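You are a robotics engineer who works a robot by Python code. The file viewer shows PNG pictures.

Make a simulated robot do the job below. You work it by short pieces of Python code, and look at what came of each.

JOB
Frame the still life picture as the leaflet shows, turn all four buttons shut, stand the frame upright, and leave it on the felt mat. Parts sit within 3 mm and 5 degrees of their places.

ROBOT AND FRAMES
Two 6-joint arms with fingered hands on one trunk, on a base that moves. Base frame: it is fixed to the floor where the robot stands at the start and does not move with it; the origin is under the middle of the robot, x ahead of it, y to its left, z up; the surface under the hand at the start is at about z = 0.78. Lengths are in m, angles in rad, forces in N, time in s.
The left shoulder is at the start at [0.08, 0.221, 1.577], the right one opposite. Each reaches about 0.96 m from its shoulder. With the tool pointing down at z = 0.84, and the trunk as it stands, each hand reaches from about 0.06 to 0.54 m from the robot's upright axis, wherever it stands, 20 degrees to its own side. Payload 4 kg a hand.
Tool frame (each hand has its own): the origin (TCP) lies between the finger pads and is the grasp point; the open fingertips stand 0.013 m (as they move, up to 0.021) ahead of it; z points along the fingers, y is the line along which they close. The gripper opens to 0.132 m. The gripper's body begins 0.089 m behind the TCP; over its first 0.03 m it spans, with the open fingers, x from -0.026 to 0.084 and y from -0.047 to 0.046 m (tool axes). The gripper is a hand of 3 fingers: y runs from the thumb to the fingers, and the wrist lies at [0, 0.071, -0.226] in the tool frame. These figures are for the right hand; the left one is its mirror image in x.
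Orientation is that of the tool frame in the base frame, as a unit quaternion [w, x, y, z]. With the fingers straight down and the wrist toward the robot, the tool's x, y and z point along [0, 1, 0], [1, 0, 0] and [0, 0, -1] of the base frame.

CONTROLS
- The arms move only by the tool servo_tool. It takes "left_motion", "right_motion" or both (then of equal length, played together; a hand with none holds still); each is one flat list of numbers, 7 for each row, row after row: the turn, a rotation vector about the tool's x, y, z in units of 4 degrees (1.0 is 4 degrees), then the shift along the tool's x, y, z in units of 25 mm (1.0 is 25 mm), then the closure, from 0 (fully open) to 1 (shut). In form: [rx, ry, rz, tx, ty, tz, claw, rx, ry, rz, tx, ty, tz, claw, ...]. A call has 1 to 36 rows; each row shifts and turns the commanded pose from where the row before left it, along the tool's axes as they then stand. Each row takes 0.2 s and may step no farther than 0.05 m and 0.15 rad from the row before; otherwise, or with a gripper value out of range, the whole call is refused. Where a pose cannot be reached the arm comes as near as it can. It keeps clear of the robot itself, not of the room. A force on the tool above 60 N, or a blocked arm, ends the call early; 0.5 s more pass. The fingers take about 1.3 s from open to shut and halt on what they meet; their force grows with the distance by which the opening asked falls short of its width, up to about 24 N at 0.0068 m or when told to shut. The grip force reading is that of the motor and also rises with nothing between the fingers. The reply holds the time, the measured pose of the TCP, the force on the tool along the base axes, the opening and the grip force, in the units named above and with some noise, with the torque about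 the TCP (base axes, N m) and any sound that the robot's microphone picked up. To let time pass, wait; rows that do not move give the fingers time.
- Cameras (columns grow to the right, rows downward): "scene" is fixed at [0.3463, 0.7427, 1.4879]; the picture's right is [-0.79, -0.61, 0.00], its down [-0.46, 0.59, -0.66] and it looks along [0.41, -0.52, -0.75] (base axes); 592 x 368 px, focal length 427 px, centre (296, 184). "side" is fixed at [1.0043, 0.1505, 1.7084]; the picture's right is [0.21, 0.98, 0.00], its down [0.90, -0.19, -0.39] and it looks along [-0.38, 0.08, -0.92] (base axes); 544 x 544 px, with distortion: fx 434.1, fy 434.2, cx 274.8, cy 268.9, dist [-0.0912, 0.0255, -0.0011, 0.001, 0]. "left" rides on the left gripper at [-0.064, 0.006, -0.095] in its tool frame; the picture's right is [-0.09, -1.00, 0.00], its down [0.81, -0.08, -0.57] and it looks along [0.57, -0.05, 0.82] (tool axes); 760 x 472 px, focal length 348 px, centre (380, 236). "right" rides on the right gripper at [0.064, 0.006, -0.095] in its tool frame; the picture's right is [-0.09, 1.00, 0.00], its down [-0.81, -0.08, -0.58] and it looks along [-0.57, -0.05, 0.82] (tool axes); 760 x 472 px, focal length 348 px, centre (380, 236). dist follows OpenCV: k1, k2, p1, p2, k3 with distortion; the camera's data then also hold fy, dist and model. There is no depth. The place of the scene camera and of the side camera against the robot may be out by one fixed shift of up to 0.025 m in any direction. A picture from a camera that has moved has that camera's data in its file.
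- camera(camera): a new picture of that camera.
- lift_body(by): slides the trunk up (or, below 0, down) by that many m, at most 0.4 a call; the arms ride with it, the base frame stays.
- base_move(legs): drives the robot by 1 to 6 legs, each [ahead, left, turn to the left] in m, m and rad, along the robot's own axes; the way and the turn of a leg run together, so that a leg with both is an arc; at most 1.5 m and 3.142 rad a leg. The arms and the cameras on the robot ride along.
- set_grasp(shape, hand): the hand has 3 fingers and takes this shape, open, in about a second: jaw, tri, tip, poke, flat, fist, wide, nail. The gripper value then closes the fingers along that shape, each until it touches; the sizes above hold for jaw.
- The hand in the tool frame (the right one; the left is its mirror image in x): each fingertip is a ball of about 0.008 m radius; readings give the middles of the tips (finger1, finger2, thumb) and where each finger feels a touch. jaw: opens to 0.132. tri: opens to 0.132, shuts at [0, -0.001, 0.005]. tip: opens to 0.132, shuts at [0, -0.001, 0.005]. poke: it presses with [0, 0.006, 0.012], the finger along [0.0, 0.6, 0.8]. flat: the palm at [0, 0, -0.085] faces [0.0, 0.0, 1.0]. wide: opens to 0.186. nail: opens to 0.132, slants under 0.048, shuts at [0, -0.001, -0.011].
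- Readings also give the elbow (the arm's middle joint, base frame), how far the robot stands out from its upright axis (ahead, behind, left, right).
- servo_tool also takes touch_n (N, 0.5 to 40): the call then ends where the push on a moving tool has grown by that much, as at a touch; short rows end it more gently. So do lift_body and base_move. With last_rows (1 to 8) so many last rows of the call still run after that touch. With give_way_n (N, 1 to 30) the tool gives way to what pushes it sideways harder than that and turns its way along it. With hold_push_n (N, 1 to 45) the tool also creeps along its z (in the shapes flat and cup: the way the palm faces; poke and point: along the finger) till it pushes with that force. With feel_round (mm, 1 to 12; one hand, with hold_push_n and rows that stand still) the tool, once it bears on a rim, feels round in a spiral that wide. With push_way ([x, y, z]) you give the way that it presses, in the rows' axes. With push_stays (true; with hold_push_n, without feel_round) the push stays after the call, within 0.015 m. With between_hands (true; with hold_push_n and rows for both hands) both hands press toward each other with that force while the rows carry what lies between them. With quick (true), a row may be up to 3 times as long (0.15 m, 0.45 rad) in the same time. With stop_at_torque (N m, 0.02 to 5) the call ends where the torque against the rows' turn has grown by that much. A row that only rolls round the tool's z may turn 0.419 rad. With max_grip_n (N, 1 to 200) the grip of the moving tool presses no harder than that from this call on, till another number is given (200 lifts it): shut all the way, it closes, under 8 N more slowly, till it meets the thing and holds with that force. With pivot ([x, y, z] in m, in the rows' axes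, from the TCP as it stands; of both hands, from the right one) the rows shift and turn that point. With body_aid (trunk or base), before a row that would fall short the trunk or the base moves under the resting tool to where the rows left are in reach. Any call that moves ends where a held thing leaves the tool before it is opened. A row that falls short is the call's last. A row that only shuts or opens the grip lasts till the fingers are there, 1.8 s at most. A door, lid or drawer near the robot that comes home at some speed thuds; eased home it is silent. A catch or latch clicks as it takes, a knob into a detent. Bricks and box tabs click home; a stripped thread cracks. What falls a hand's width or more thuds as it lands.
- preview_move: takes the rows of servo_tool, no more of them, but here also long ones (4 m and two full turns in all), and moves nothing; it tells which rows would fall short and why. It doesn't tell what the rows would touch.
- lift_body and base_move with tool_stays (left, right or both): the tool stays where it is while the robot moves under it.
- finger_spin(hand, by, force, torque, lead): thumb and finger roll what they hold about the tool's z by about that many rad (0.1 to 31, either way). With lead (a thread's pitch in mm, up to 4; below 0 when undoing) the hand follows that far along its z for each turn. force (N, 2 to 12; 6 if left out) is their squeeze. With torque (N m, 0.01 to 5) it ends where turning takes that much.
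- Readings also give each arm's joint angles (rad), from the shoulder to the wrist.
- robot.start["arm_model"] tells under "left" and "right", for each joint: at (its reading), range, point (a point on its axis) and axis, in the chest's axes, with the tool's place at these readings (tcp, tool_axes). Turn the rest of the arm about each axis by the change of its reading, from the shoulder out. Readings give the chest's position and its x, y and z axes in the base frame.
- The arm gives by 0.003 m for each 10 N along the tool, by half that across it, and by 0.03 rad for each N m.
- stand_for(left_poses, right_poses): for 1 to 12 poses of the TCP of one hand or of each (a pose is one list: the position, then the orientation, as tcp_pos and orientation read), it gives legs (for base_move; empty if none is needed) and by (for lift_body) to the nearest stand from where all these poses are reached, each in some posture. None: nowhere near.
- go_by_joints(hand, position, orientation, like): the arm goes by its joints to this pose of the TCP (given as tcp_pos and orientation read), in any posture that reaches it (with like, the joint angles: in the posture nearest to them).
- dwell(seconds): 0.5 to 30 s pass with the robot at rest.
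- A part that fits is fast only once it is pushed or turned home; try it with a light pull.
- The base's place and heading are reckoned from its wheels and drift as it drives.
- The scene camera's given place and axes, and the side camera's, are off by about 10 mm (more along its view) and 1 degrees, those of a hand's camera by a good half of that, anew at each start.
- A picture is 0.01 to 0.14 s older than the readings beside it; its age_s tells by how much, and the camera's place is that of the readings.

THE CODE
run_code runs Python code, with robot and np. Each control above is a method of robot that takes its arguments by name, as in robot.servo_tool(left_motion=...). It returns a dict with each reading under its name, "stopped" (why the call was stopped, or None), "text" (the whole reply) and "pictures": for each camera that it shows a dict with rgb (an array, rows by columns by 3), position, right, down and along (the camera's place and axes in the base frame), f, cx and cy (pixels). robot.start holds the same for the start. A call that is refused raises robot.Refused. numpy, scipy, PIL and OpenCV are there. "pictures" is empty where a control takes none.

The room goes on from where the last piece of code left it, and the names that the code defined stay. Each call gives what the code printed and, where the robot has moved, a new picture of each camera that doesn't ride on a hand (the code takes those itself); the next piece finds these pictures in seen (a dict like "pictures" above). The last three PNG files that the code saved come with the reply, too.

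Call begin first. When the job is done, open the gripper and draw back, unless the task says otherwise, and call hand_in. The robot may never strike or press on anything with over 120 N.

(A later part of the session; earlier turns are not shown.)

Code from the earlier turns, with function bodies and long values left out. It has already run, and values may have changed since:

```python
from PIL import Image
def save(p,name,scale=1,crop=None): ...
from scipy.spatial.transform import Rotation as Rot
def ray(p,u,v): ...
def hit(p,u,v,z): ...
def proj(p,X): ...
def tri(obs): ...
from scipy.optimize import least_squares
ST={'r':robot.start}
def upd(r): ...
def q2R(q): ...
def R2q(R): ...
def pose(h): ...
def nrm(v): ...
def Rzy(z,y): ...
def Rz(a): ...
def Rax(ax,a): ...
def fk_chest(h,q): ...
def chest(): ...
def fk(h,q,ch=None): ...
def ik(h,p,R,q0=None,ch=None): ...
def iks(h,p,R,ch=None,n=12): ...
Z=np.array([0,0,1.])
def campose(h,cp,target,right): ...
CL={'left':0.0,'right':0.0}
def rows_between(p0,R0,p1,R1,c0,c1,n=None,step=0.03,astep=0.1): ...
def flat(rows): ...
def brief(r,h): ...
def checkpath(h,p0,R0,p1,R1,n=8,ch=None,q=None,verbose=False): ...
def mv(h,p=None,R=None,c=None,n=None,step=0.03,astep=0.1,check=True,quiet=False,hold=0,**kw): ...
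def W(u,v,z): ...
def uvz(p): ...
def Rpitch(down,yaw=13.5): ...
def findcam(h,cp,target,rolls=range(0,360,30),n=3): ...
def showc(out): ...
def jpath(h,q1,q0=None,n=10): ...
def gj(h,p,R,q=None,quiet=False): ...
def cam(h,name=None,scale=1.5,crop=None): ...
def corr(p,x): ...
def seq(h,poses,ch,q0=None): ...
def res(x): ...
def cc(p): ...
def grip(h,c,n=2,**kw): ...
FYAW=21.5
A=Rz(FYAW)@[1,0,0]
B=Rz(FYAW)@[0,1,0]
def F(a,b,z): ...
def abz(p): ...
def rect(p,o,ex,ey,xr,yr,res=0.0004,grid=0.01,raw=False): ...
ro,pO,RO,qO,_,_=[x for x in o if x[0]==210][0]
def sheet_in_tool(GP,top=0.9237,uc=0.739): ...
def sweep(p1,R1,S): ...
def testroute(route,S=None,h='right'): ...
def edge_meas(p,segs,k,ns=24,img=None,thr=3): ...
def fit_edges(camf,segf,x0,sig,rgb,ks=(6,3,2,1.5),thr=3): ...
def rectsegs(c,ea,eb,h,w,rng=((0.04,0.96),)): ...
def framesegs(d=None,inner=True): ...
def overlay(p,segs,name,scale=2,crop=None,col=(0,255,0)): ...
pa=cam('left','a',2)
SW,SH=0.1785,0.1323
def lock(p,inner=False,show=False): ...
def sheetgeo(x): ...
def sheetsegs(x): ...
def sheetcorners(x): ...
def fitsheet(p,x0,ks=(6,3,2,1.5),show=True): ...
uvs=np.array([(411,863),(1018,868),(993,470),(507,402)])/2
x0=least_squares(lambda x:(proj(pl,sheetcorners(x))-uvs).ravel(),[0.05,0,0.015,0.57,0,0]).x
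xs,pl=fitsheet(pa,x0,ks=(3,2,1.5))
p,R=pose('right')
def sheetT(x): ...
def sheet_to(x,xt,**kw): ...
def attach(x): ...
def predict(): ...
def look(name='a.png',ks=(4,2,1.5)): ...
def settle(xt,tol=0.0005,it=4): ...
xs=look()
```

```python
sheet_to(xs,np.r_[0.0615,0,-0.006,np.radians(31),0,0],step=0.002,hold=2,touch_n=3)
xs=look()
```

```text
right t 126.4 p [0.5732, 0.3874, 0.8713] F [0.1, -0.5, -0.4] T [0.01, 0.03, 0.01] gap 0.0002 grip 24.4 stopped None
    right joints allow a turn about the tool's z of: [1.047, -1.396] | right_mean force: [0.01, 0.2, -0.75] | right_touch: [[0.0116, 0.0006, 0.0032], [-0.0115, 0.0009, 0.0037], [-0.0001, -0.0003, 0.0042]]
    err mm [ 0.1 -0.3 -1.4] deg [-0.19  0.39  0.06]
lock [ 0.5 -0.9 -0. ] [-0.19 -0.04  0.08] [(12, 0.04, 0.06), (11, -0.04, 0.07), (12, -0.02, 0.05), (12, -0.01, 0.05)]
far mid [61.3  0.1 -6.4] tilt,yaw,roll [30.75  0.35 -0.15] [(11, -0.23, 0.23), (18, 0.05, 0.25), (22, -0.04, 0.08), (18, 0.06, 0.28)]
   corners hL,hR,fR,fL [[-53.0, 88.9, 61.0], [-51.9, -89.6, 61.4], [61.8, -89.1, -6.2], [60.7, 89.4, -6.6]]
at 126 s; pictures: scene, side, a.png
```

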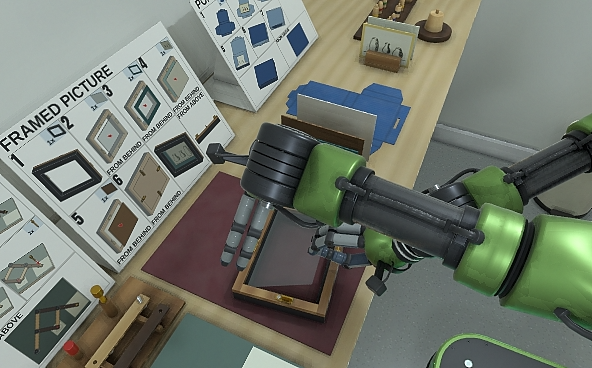

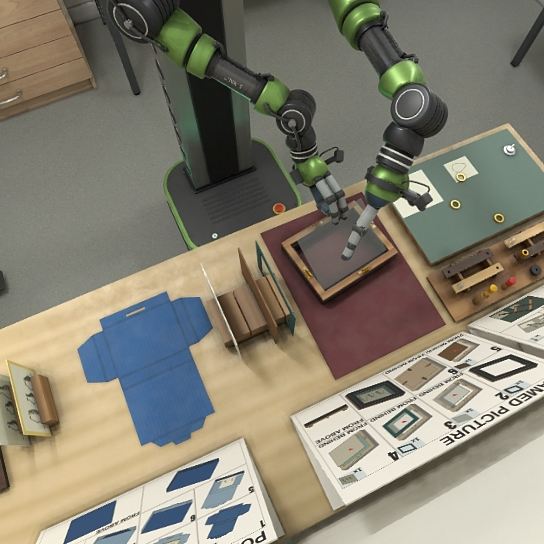

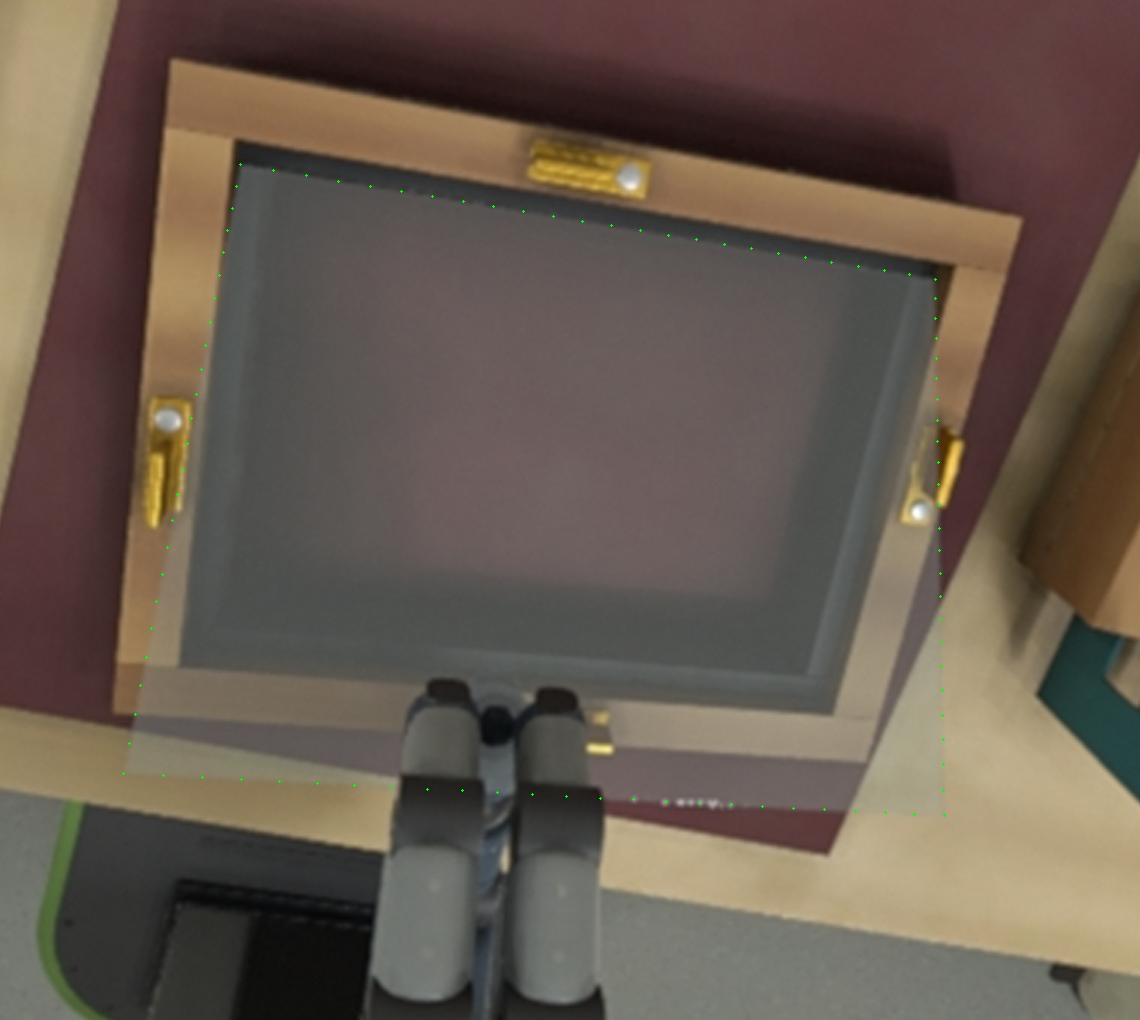

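```python
sheet_to(xs,np.r_[0.0655,0,-0.008,np.radians(29),0,0],step=0.002,hold=2,touch_n=3)
xs=look(None)
def lower_to(xs,ts,th,afar=0.066,zfar=-0.0085,bfar=0.0,**kw):
    p,R=pose('right'); piv=p+R@[0,0,0.004]
    a,Ra=sheetT(xs); loc=Ra.T@(piv-a)
    b,Rb=sheetT(np.r_[afar,bfar,zfar,np.radians(ts),0,0])
    Rn=Rb@Ra.T@R
    cur=np.degrees(np.arcsin(-Rn[2,2])); Rn=Rax(B,th-cur)@Rn
    print('pivot in sheet',(np.array([loc@A,loc@B,loc[2]])*1000).round(1))
    return mv('right',b+Rb@loc-Rn@[0,0,0.004],Rn,step=0.003,astep=0.02,check=False,hold=2,**kw)
lower_to(xs,23,23,touch_n=4)
pa=cam('left'); x0=xs.copy(); x0[3]=np.radians(23); xs,pl=fitsheet(pa,x0,ks=(5,3,2,1.5)); attach(xs)
overlay(pl,sheetsegs(xs),'a.png',3,(180,120,560,460));
```

```text
right t 127.6 p [0.5746, 0.3889, 0.8689] F [0.3, -0.1, 0.0] T [0.01, 0.0, 0.01] gap 0.0002 grip 23.9 stopped None
    right joints allow a turn about the tool's z of: [0.873, -1.222] | right_mean force: [-0.22, -0.06, -0.64] | right_touch: [[0.0117, 0.001, 0.0034], [-0.0106, 0.0009, 0.0039], [0.0003, -0.0012, 0.0042]]
    err mm [-0.8  0.3  2.4] deg [ 0.09 -0.15 -0.16]
lock [ 0.6 -0.8 -0.1] [-0.17 -0.06  0.09] [(12, 0.01, 0.06), (11, -0.06, 0.08), (12, -0.01, 0.04), (12, 0.02, 0.04)]
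far mid [67.1  0.7 -3.1] tilt,yaw,roll [26.89 -0.03 -0.39] [(11, -0.1, 0.22), (13, 0.37, 0.62), (20, -0.06, 0.07), (18, 0.05, 0.58)]
   corners hL,hR,fR,fL [[-50.9, 90.4, 56.1], [-51.0, -88.1, 57.3], [67.0, -88.5, -2.5], [67.1, 90.0, -3.7]]
pivot in sheet [-119.4   17.7    0.4]
right t 129.3 p [0.5719, 0.3831, 0.8559] F [-1.3, -0.2, 0.1] T [-0.01, -0.03, 0.01] gap 0.0 grip 23.7 stopped None
    right joints allow a turn about the tool's z of: [0.873, -1.047] | right_mean force: [-0.75, 0.18, 0.18] | right_touch: [[0.012, 0.0005, 0.0039], [-0.0106, 0.0001, 0.0035], [0.0, -0.0017, 0.0031]]
    err mm [ 1.  -3.1 -0.5] deg [ 0.07  0.15 -0.08]
lock [ 0.4 -0.9 -0. ] [-0.18 -0.02  0.1 ] [(12, 0.03, 0.08), (11, -0.08, 0.08), (12, 0.01, 0.04), (12, -0.03, 0.04)]
far mid [67.  -0.5 -3.5] tilt,yaw,roll [21.45 -0.09  1.95] [(8, 0.82, 0.82), (17, -0.19, 0.37), (19, 0.05, 0.15), (19, -0.09, 0.43)]
   corners hL,hR,fR,fL [[-56.0, 87.3, 47.9], [-56.3, -91.1, 41.8], [66.9, -89.7, -6.6], [67.1, 88.7, -0.5]]
at 129 s; pictures: scene, side, a.png
```

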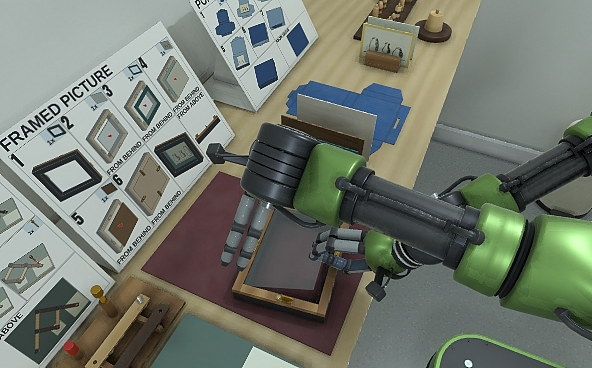

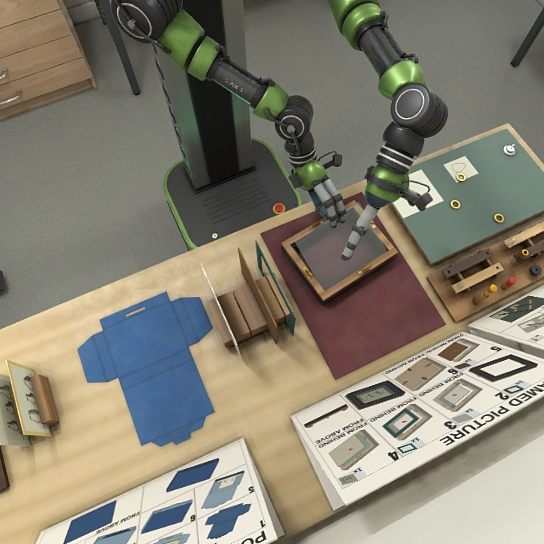

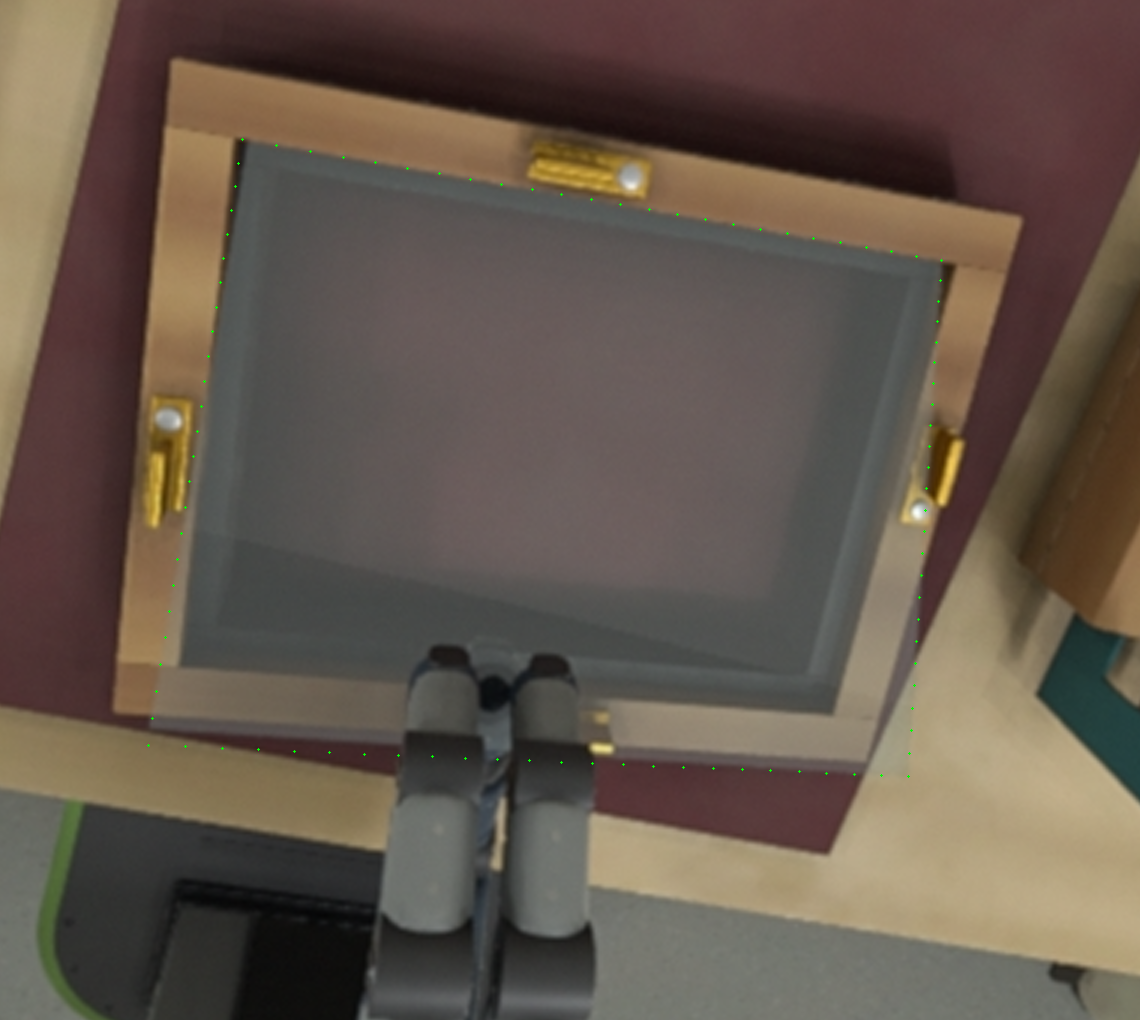

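```python
uvs=np.array([(152,728),(905,774),(938,261),(244,143)])/3+[180,120]
x0=least_squares(lambda x:(proj(pl,sheetcorners(x))-uvs).ravel(),xs).x
print((x0[:3]*1000).round(1),np.degrees(x0[3:]).round(2))
xs,pl=fitsheet(pa,x0,ks=(1.2,1))
p,R=pose('right'); print('TCP',abz(p)*1000,'sheet in tool',((sheetcorners(xs)-p)@R*1000).round(1))
a=pa['rgb'].astype(float); a=np.clip((a-20)*1.6,0,255).astype(np.uint8)
save(a,'a.png',4,(200,130,540,410)); cam('right','b',1.5);
```

```text
[66.2 -0.1 -8.3] [21.86  0.46 -0.31]
lock [ 0.4 -0.9 -0. ] [-0.18 -0.02  0.1 ] [(12, 0.03, 0.08), (11, -0.08, 0.08), (12, 0.01, 0.04), (12, -0.03, 0.04)]
far mid [66.6 -0.8 -7.7] tilt,yaw,roll [22.51  0.13 -0.18] [(12, 0.06, 0.06), (16, -0.03, 0.24), (20, 0.1, 0.14), (18, -0.02, 0.16)]
   corners hL,hR,fR,fL [[-55.8, 88.3, 42.7], [-55.4, -90.2, 43.2], [66.8, -90.0, -7.4], [66.4, 88.5, -8.0]]
TCP [-47.61277354  14.53470342  39.6286322 ] sheet in tool [[  73.7    0.4   -9.9]
 [-104.8   -1.    -7. ]
 [-102.7    0.5  125.3]
 [  75.8    1.9  122.4]]
at 129 s; pictures: a.png, b.png
```

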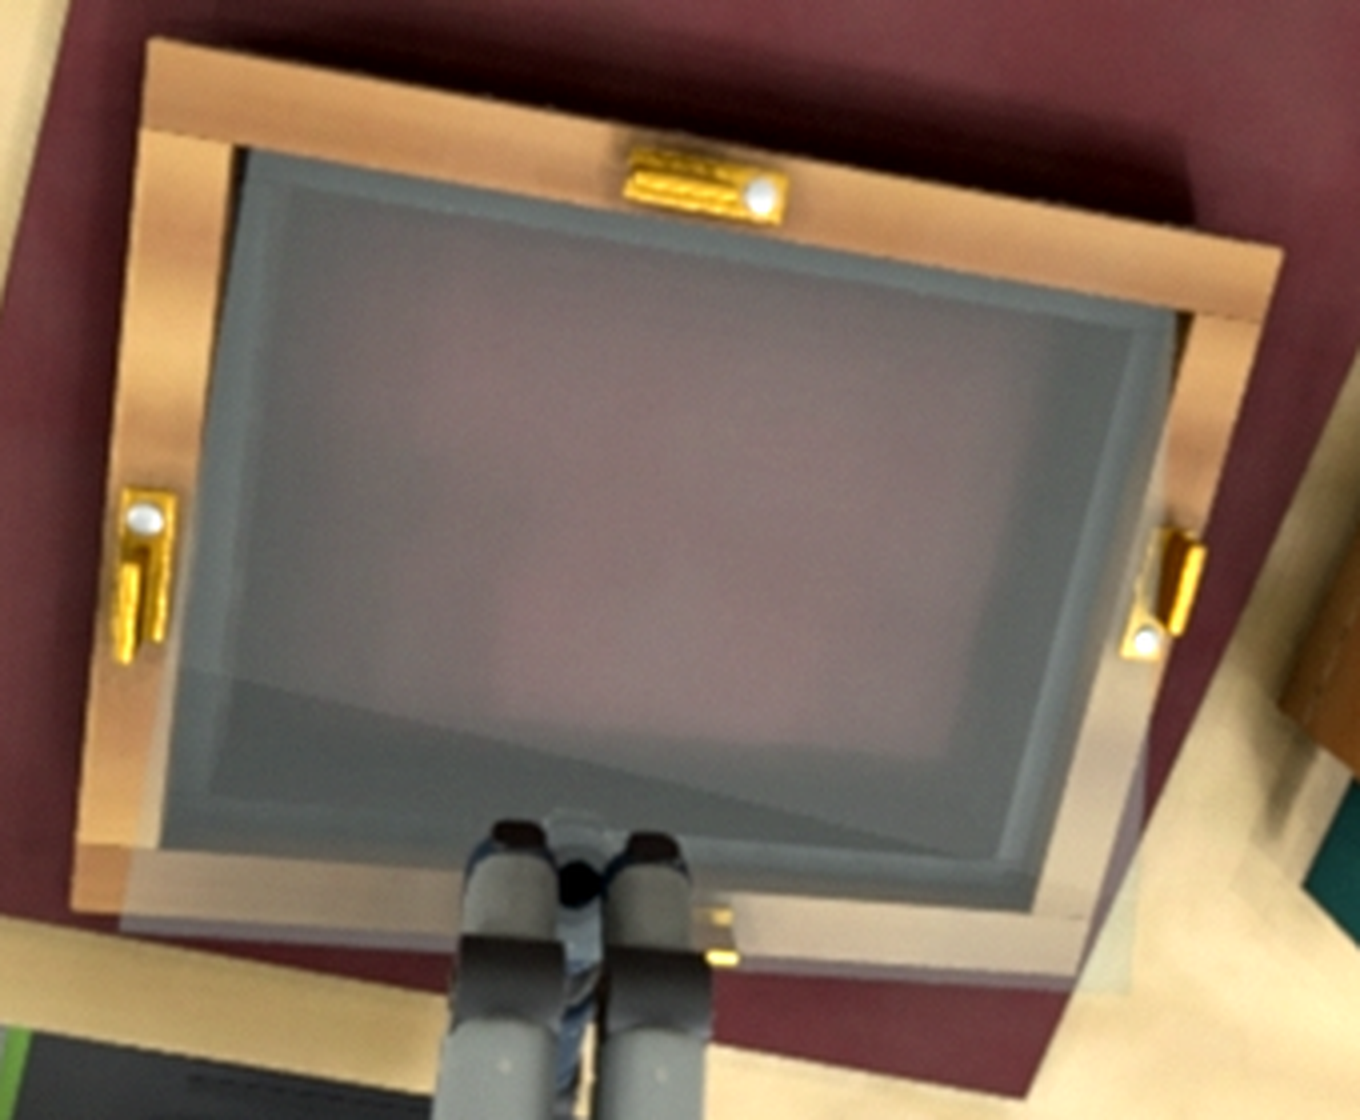

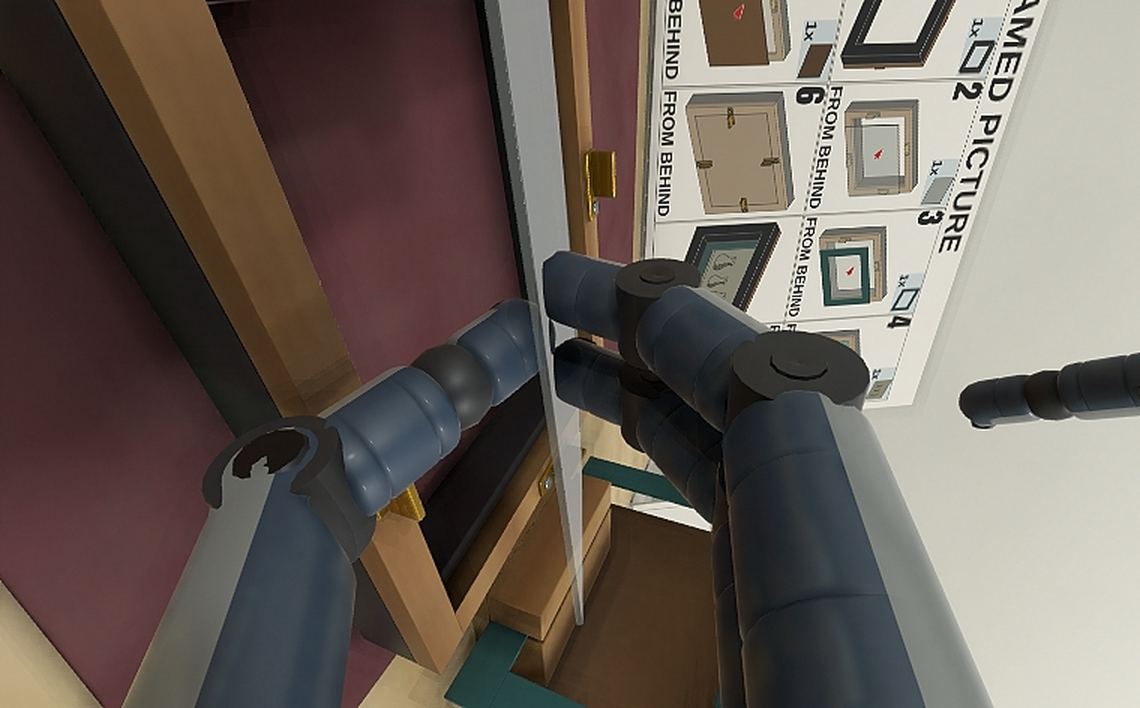

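```python
o=findcam('left',F(-0.03,0.24,0.17),F(-0.02,0,0.02),rolls=(210,),n=1); showc(o)
_,pS,RS,qS,_,_=o[0]
mv('left',F(0.05,0.17,0.17),RO,quiet=True)
mv('left',pS,RS,hold=2)
RB_=0.0085
def thumb_y(c): return -(0.0085+0.0668*(1-c))
def slope(c): return np.interp(c,[0,0.4,0.7,0.96,1],[-6,14,28,36,37])
def tcp_for(ball,th,c,b):
    R=Rpitch(th,FYAW); return F(ball[0],b,ball[1])-R@[0,thumb_y(min(c,0.99)),0.004],R
def ball_at(ts,phi,d0,psi0,C):
    t=np.radians(ts); ph=np.radians(phi); psi=ph-t
    u=np.array([-np.cos(t),np.sin(t)]); n=np.array([np.sin(t),np.cos(t)]); E=C+SH*u
    d=d0-RB_*(min(psi,0)-psi0)
    if psi<=0: return E-d*u-RB_*n
    return E+d*np.array([np.cos(ph),-np.sin(ph)])-RB_*np.array([np.sin(ph),np.cos(ph)])
def play(h,way,hold=2,**kw):
    p0,R0=pose(h); rows=[]
    for p,R,c in way:
        rows+=rows_between(p0,R0,p,R,c,c,n=1); p0,R0=p,R
    rows+=[[0,0,0,0,0,0,way[-1][2]]]*hold
    r=upd(robot.servo_tool(**{h+'_motion':flat(rows)},**kw)); CL[h]=way[-1][2]
    brief(r,h); a,Bm=pose(h); print('    err abz mm',((abz(a)-abz(p0))*1000).round(1)); return r
def thumb_now():
    p,R=pose('right'); return abz(p+R@np.array(ST['r']['right_fingertips'][2]))
def phase1(ts0,d0,C,b,ts1):
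    th0=np.degrees(np.arcsin(-pose('right')[1][2,2])); psi0=np.radians(th0-slope(1)-ts0)
    b0=abz(pose('right')[0])[1]; way=[]; th1=ts1+slope(0.55)
    for i in range(1,16):
        t=i/15; c=1-0.45*t; th=th0+(th1-th0)*t; ts=ts0+(ts1-ts0)*t
        bl=ball_at(ts,th-slope(c),d0,psi0,C); way.append((*tcp_for(bl,th,c,b0+(b-b0)*min(1,3*t)),c))
    print('start ball model',ball_at(ts0,th0-slope(1),d0,psi0,C)*1000,'now',thumb_now()*1000,'end',bl*1000)
    return way,psi0
Cc=np.array([0.0662,-0.0095]); d0=0.0126; bb=0.0158
way,psi0=phase1(22.5,d0,Cc,bb,17)
print(checkpath('right',*pose('right'),*tcp_for((-0.063,0.013),56,0.19,bb)))
```

```text
210 [0.648 0.371 0.922] z [ 0.36 -0.37 -0.86] y [-0.87  0.19 -0.45] [ 0.22 -0.07  0.    1.48  1.17 -0.69  2.06] 0.94 0.48
left t 133.8 p [0.5446, 0.5107, 0.9202] F [0.4, 0.0, 0.5] T [-0.01, 0.0, 0.0] gap 0.1825 grip 0.1 stopped None
    left joints allow a turn about the tool's z of: [5.585, -0.349] | left_mean force: [0.13, -0.06, -0.14]
    err mm [ 0.8 -1.6 -1.6] deg [0.28 0.1  0.11]
start ball model [-47.64118922  28.45423083] now [-47.82813136  14.30309292  32.58290951] end [-55.92286753  18.94832758]
(np.float64(2.895254436451487e-08), np.float64(0.11279167159532888), array([-0.56627063,  0.49101093,  0.        ,  0.75249078,  0.04733646,
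       -1.34041626,  0.42544791]))
at 134 s; pictures: scene, side
```

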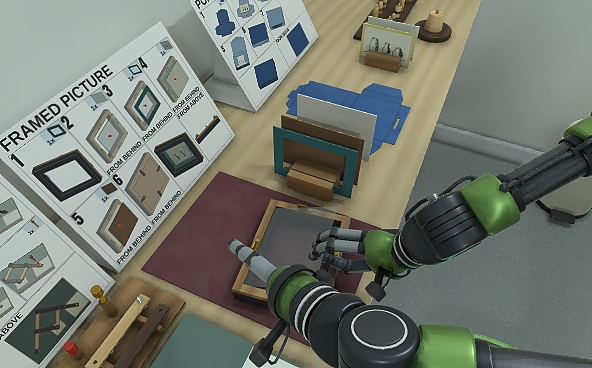

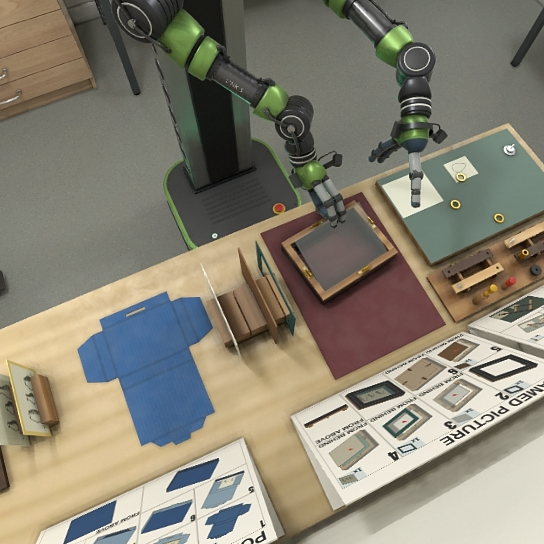

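```python
r=play('right',way); print('thumb',thumb_now()*1000, r.get('right_touch'))
def sideview(name='a.png'):
    pp=cam('left'); im=Image.fromarray(pp['rgb']).rotate(210,Image.BICUBIC).crop((180,70,580,400)).resize((1200,990),Image.LANCZOS); im.save(name); return pp
sideview(); cam('right','b',1.5);
```

```text
right t 137.3 p [0.5823, 0.3905, 0.8676] F [0.0, -0.8, 0.3] T [0.01, -0.01, 0.01] gap 0.0592 grip 0.0 stopped None
    right joints allow a turn about the tool's z of: [1.571, -3.665] | right_mean force: [-0.3, -0.16, -0.11]
    err abz mm [ 0.1  1.8 -0.5]
thumb [-55.19117647  17.79595303  18.3228834 ] None
at 137 s; pictures: scene, side, a.png, b.png
```

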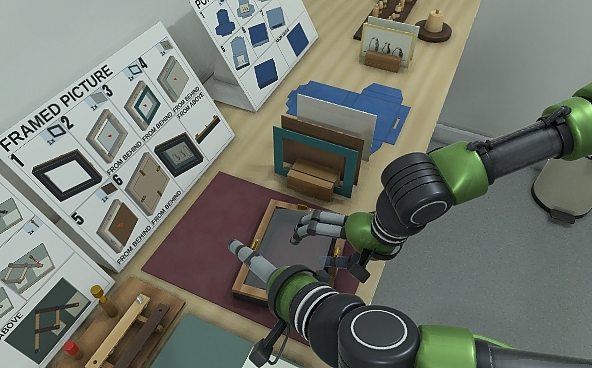

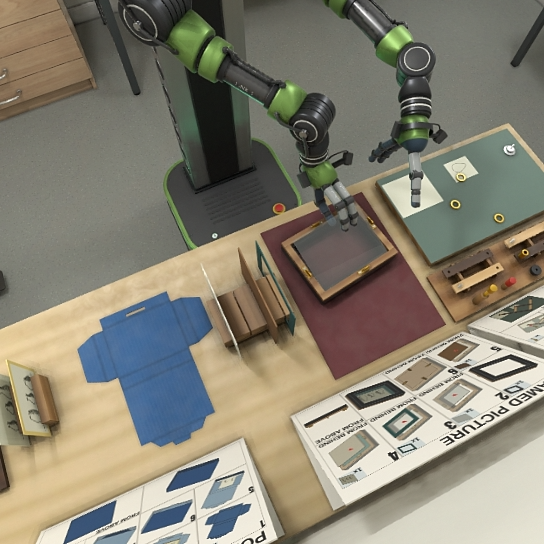

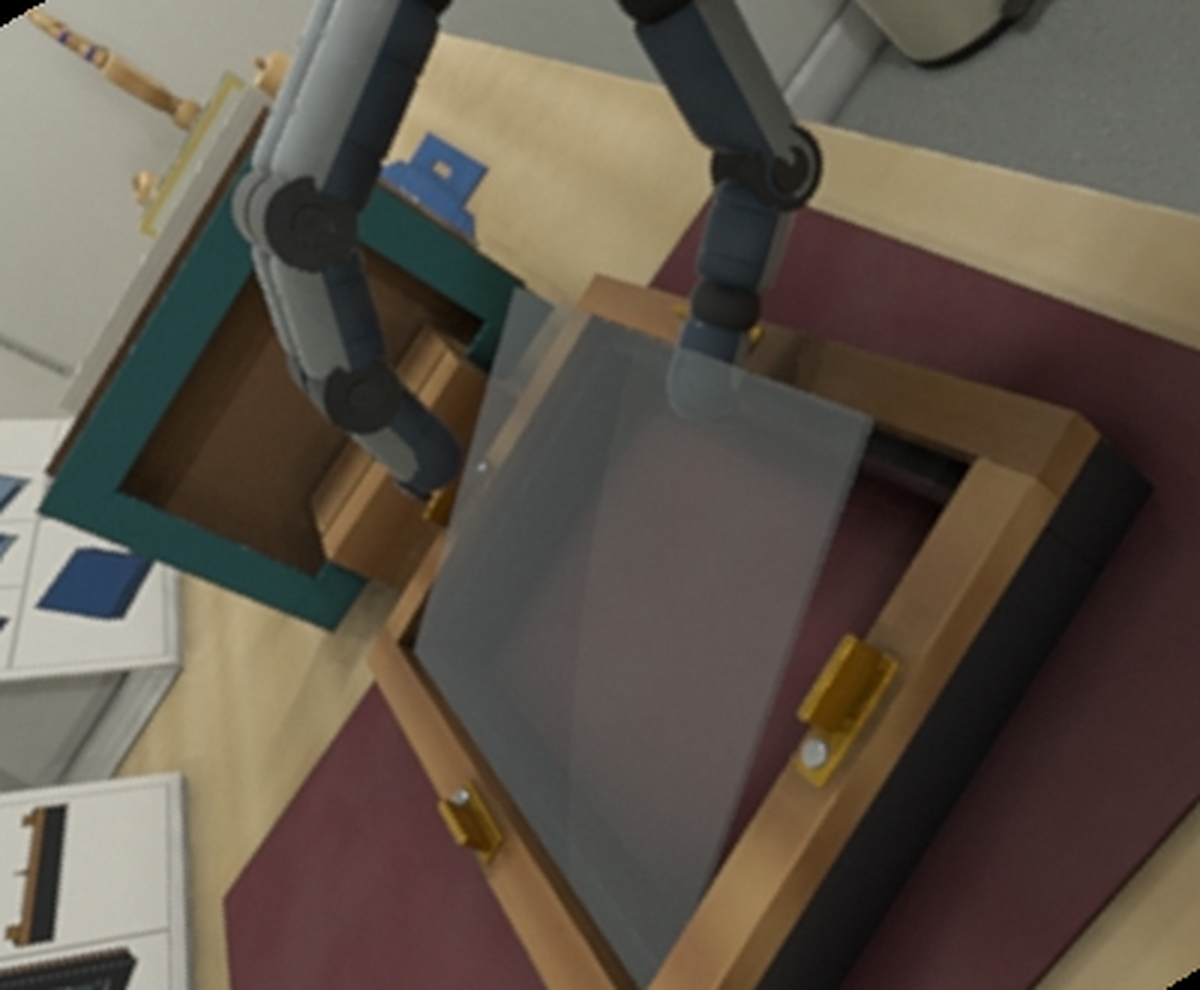

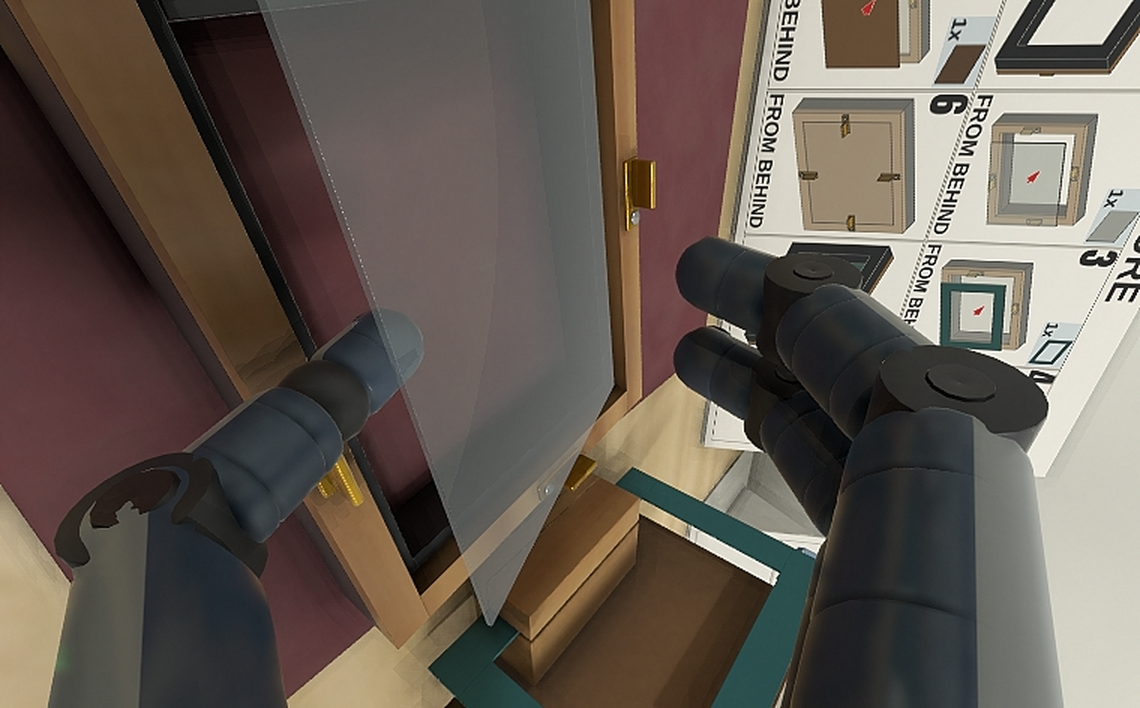

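```python
def fit_resting(p,x0,ks=(4,2,1.5),name='a.png',zf=-0.0078):
    pl=lock(p,show=True)
    x0=np.array(x0); x0[2]=zf; x0[5]=0
    def sg(x):
        s=sheetsegs(x); s[2]=(s[2][0],s[2][1],((0.1,0.9),)); s[1]=(s[1][0],s[1][1],((0.04,0.6),)); s[3]=(s[3][0],s[3][1],((0.4,0.96),)); return [s[0],s[1],s[3]]
    x,q=fit_edges(lambda x:pl,sg,x0,np.r_[0.001,0.001,0.0003,0.03,0.01,0.001],p['rgb'],ks=ks,thr=2)
    print('far mid',(x[:3]*1000).round(1),'tilt,yaw,roll',np.degrees(x[3:]).round(2),q)
    print('   corners hL,hR,fR,fL',[(abz(c)*1000).round(1).tolist() for c in sheetcorners(x)])
    if name: overlay(pl,sheetsegs(x)+framesegs(),name,3,(200,20,600,360))
    return x
pp=cam('left'); xs=fit_resting(pp,np.r_[0.0665,0,0,np.radians(17),0,0])
```

```text
lock [-0.2 -1.4  0. ] [-0.1  -0.01  0.03] [(12, 0.01, 0.06), (11, -0.05, 0.07), (12, 0.06, 0.1), (12, -0.02, 0.23)]
far mid [66.1  0.2 -7.7] tilt,yaw,roll [16.2   0.36 -0.68] [(10, -0.0, 0.15), (13, -0.03, 0.04), (13, 0.01, 0.05)]
   corners hL,hR,fR,fL [[-61.5, 89.1, 28.1], [-60.4, -89.4, 30.2], [66.6, -89.0, -6.7], [65.5, 89.5, -8.8]]
at 137 s; pictures: a.png
```

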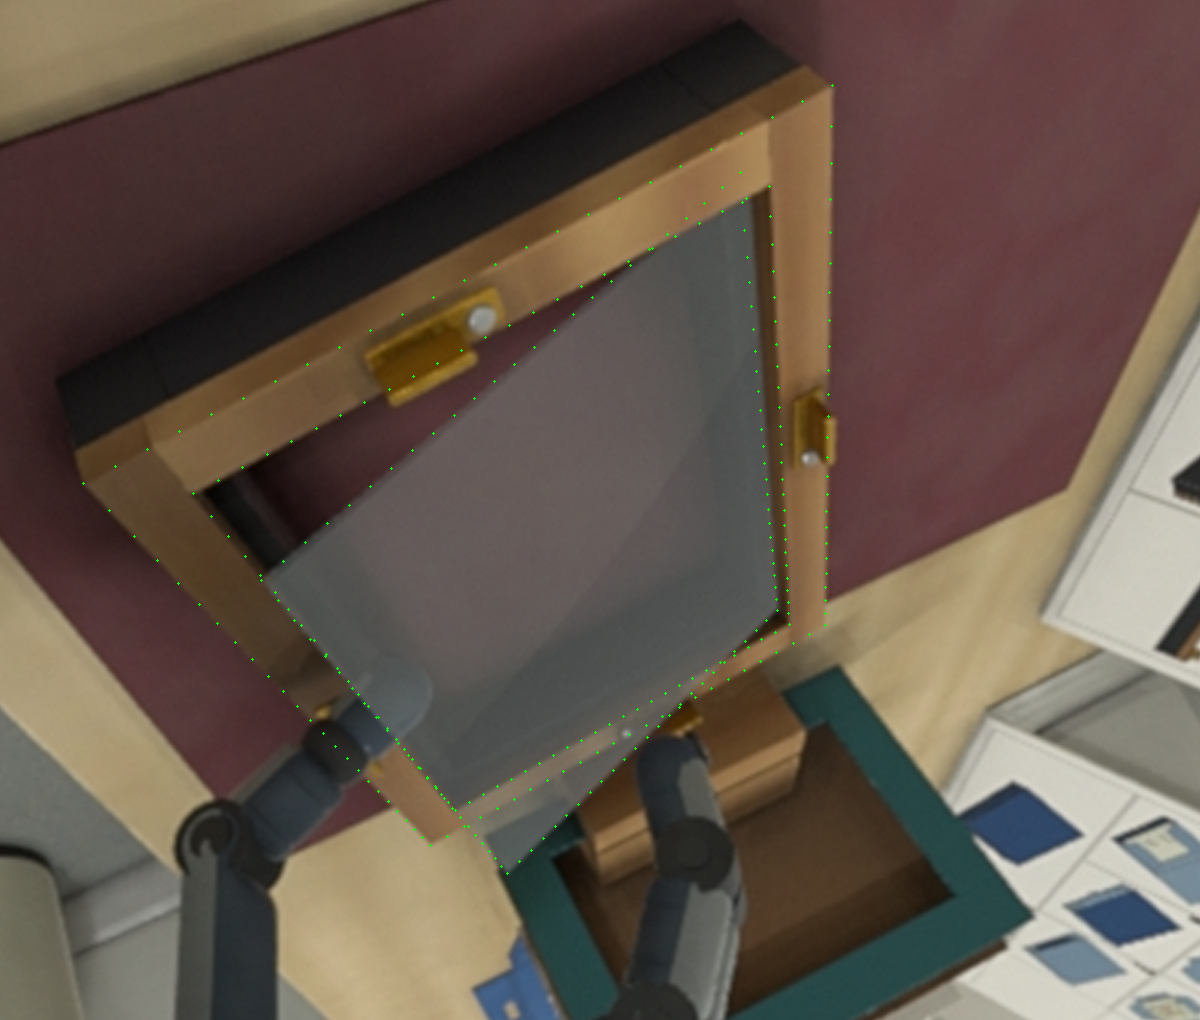

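```python
def phase2(ts0,ts1,d0,psi0,C,b,th1=56):
    th0=np.degrees(np.arcsin(-pose('right')[1][2,2])); b0=abz(pose('right')[0])[1]; way=[]
    for i in range(1,13):
        t=i/12; c=0.55-0.36*t; th=th0+(th1-th0)*t; ts=ts0+(ts1-ts0)*t
        bl=ball_at(ts,th-slope(c),d0,psi0,C); way.append((*tcp_for(bl,th,c,b0+(b-b0)*t),c))
    print('end ball',bl*1000); return way
bb=0.0172
r=play('right',phase2(16.5,15,d0,psi0,Cc,bb),touch_n=4); print('thumb',thumb_now()*1000, r.get('right_touch'))
pp=cam('left'); xs=fit_resting(pp,np.r_[0.0665,0,0,np.radians(15),0,0]); cam('right','b',1.5);
```

```text
end ball [-63.95494345  13.85844784]
right t 140.6 p [0.6032, 0.3985, 0.8674] F [0.0, -0.4, -0.3] T [-0.06, 0.0, 0.03] gap 0.1072 grip 0.1 stopped None
    right joints allow a turn about the tool's z of: [2.269, -3.665] | right_mean force: [-0.28, -0.53, -0.39] | right_touch: [-, -, [-0.0003, -0.055, -0.0032]]
    err abz mm [ 1.4  0.2 -1.1]
thumb [-63.88992725  17.94230838  11.80111056] [None, None, [-0.0003, -0.055, -0.0032]]
lock [-0.2 -1.4  0.2] [-0.13 -0.01  0.07] [(11, 0.01, 0.19), (12, -0.01, 0.14), (12, -0.02, 0.12), (12, -0.07, 0.25)]
far mid [66.4  0.1 -7.7] tilt,yaw,roll [14.32  0.06 -0.68] [(11, -0.04, 0.21), (13, -0.01, 0.04), (13, 0.02, 0.04)]
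   corners hL,hR,fR,fL [[-61.9, 89.6, 23.9], [-61.7, -88.9, 26.0], [66.5, -89.1, -6.7], [66.3, 89.3, -8.8]]
at 141 s; pictures: scene, side, a.png, b.png
```

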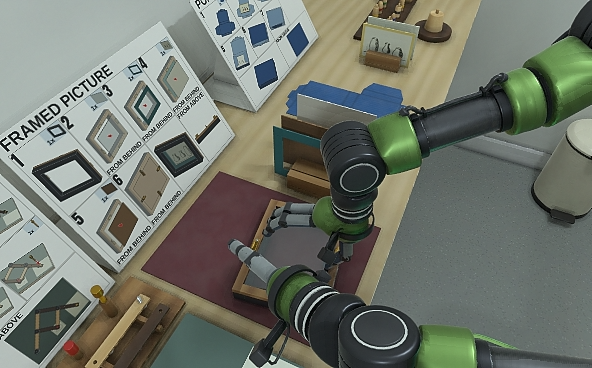

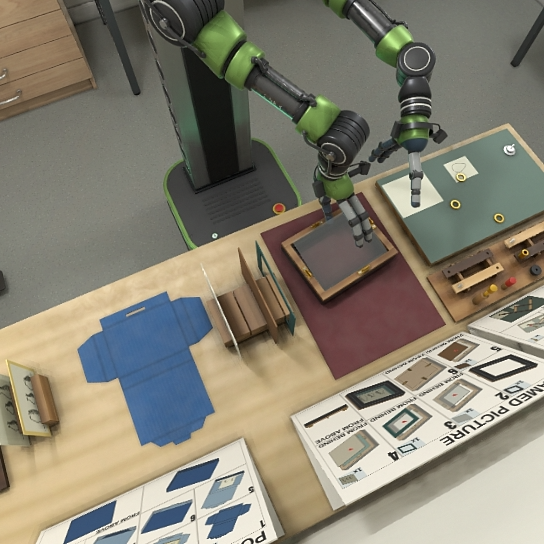

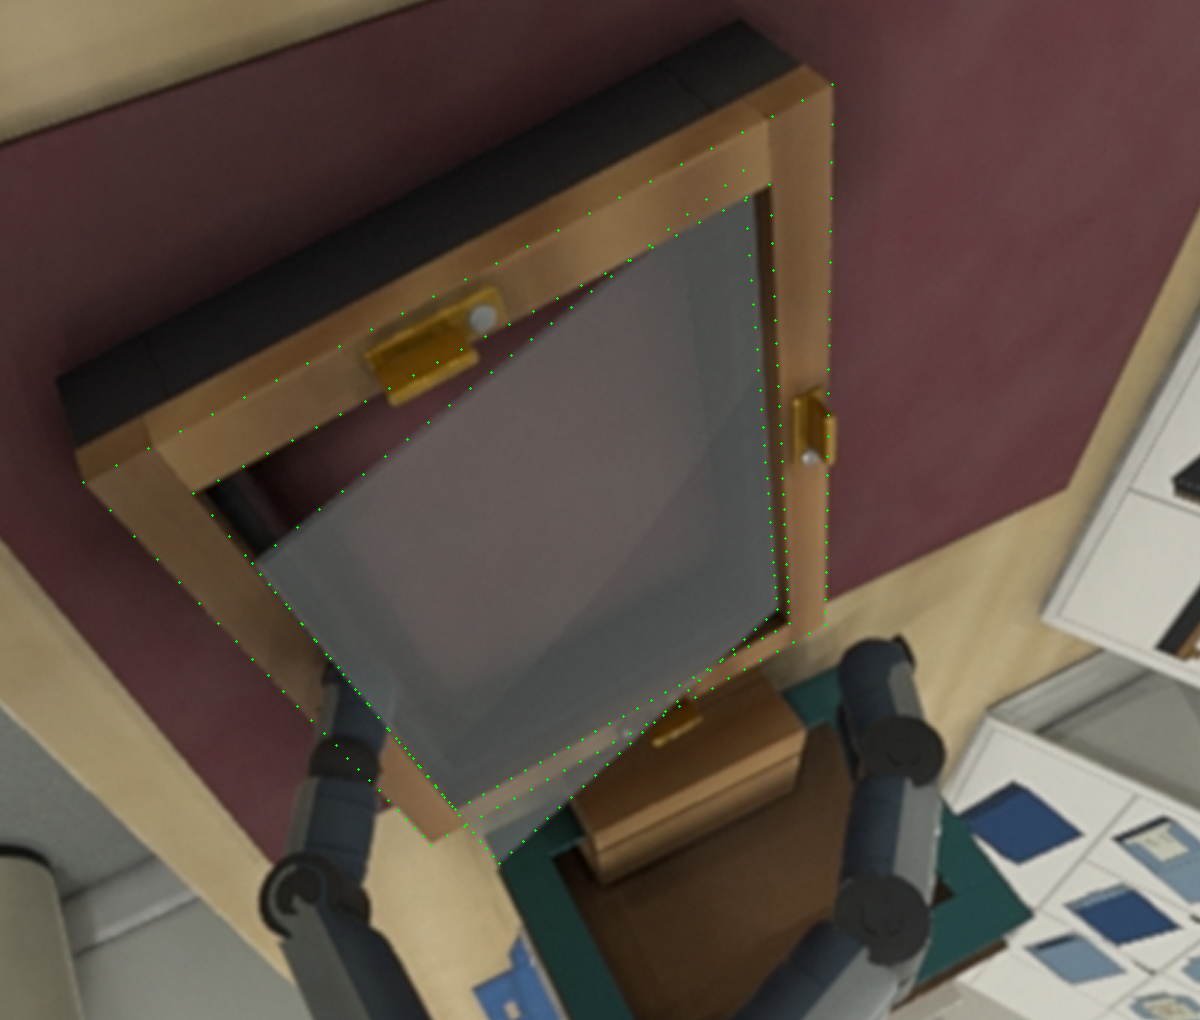

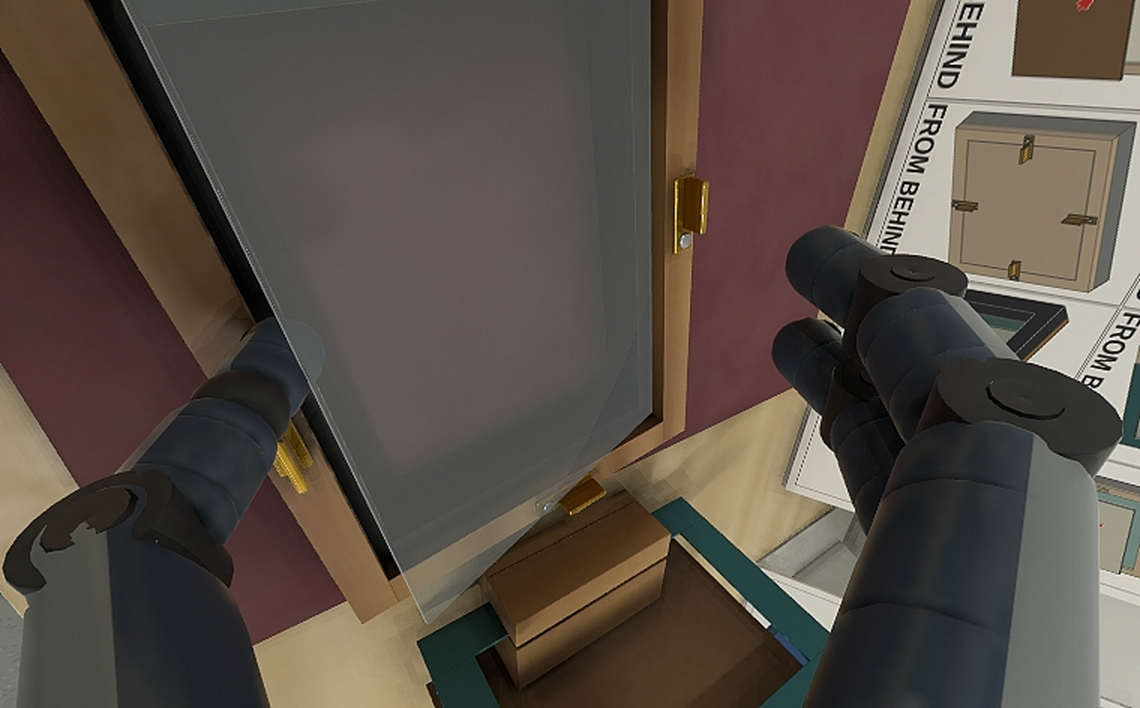

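```python
p,R=pose('right')
r=mv('right',p-0.016*A,R,n=16,hold=2,check=False); print(r['text'][-400:]); print('thumb',thumb_now()*1000)
pp=cam('left'); save(pp,'a.png',3,(200,20,600,360)); cam('right','b',1.5);
```

```text
right t 144.3 p [0.5897, 0.393, 0.8704] F [-0.2, 0.1, 0.7] T [0.0, -0.01, 0.01] gap 0.1054 grip 0.1 stopped None
    right joints allow a turn about the tool's z of: [5.061, -5.76] | right_mean force: [0.05, 0.15, -0.11]
    err mm [1.4 0.4 3. ] deg [0. 0. 0.]
9, 0.414, 0.0, 0.89, 0.045, -1.4, 0.454]
right_elbow: [0.31, 0.1302, 1.2251]
right joints allow a turn about the tool's z of: [5.061, -5.76]
trunk travel left (down, up): [-0.805, 0.035]
robot x, y, heading: [0.0549, 0.1889, 0.252]
stands out: [0.654, 0.29, 0.354, 0.319]
chest position: [0.056, 0.1895, 1.5515]
chest axes: [[0.9695, 0.245, -0.0021], [-0.245, 0.9695, -0.0008], [0.0018, 0.0013, 1.0]]
thumb [-76.30931546  17.57093011  16.61124417]
at 144 s; pictures: scene, side, a.png, b.png
```

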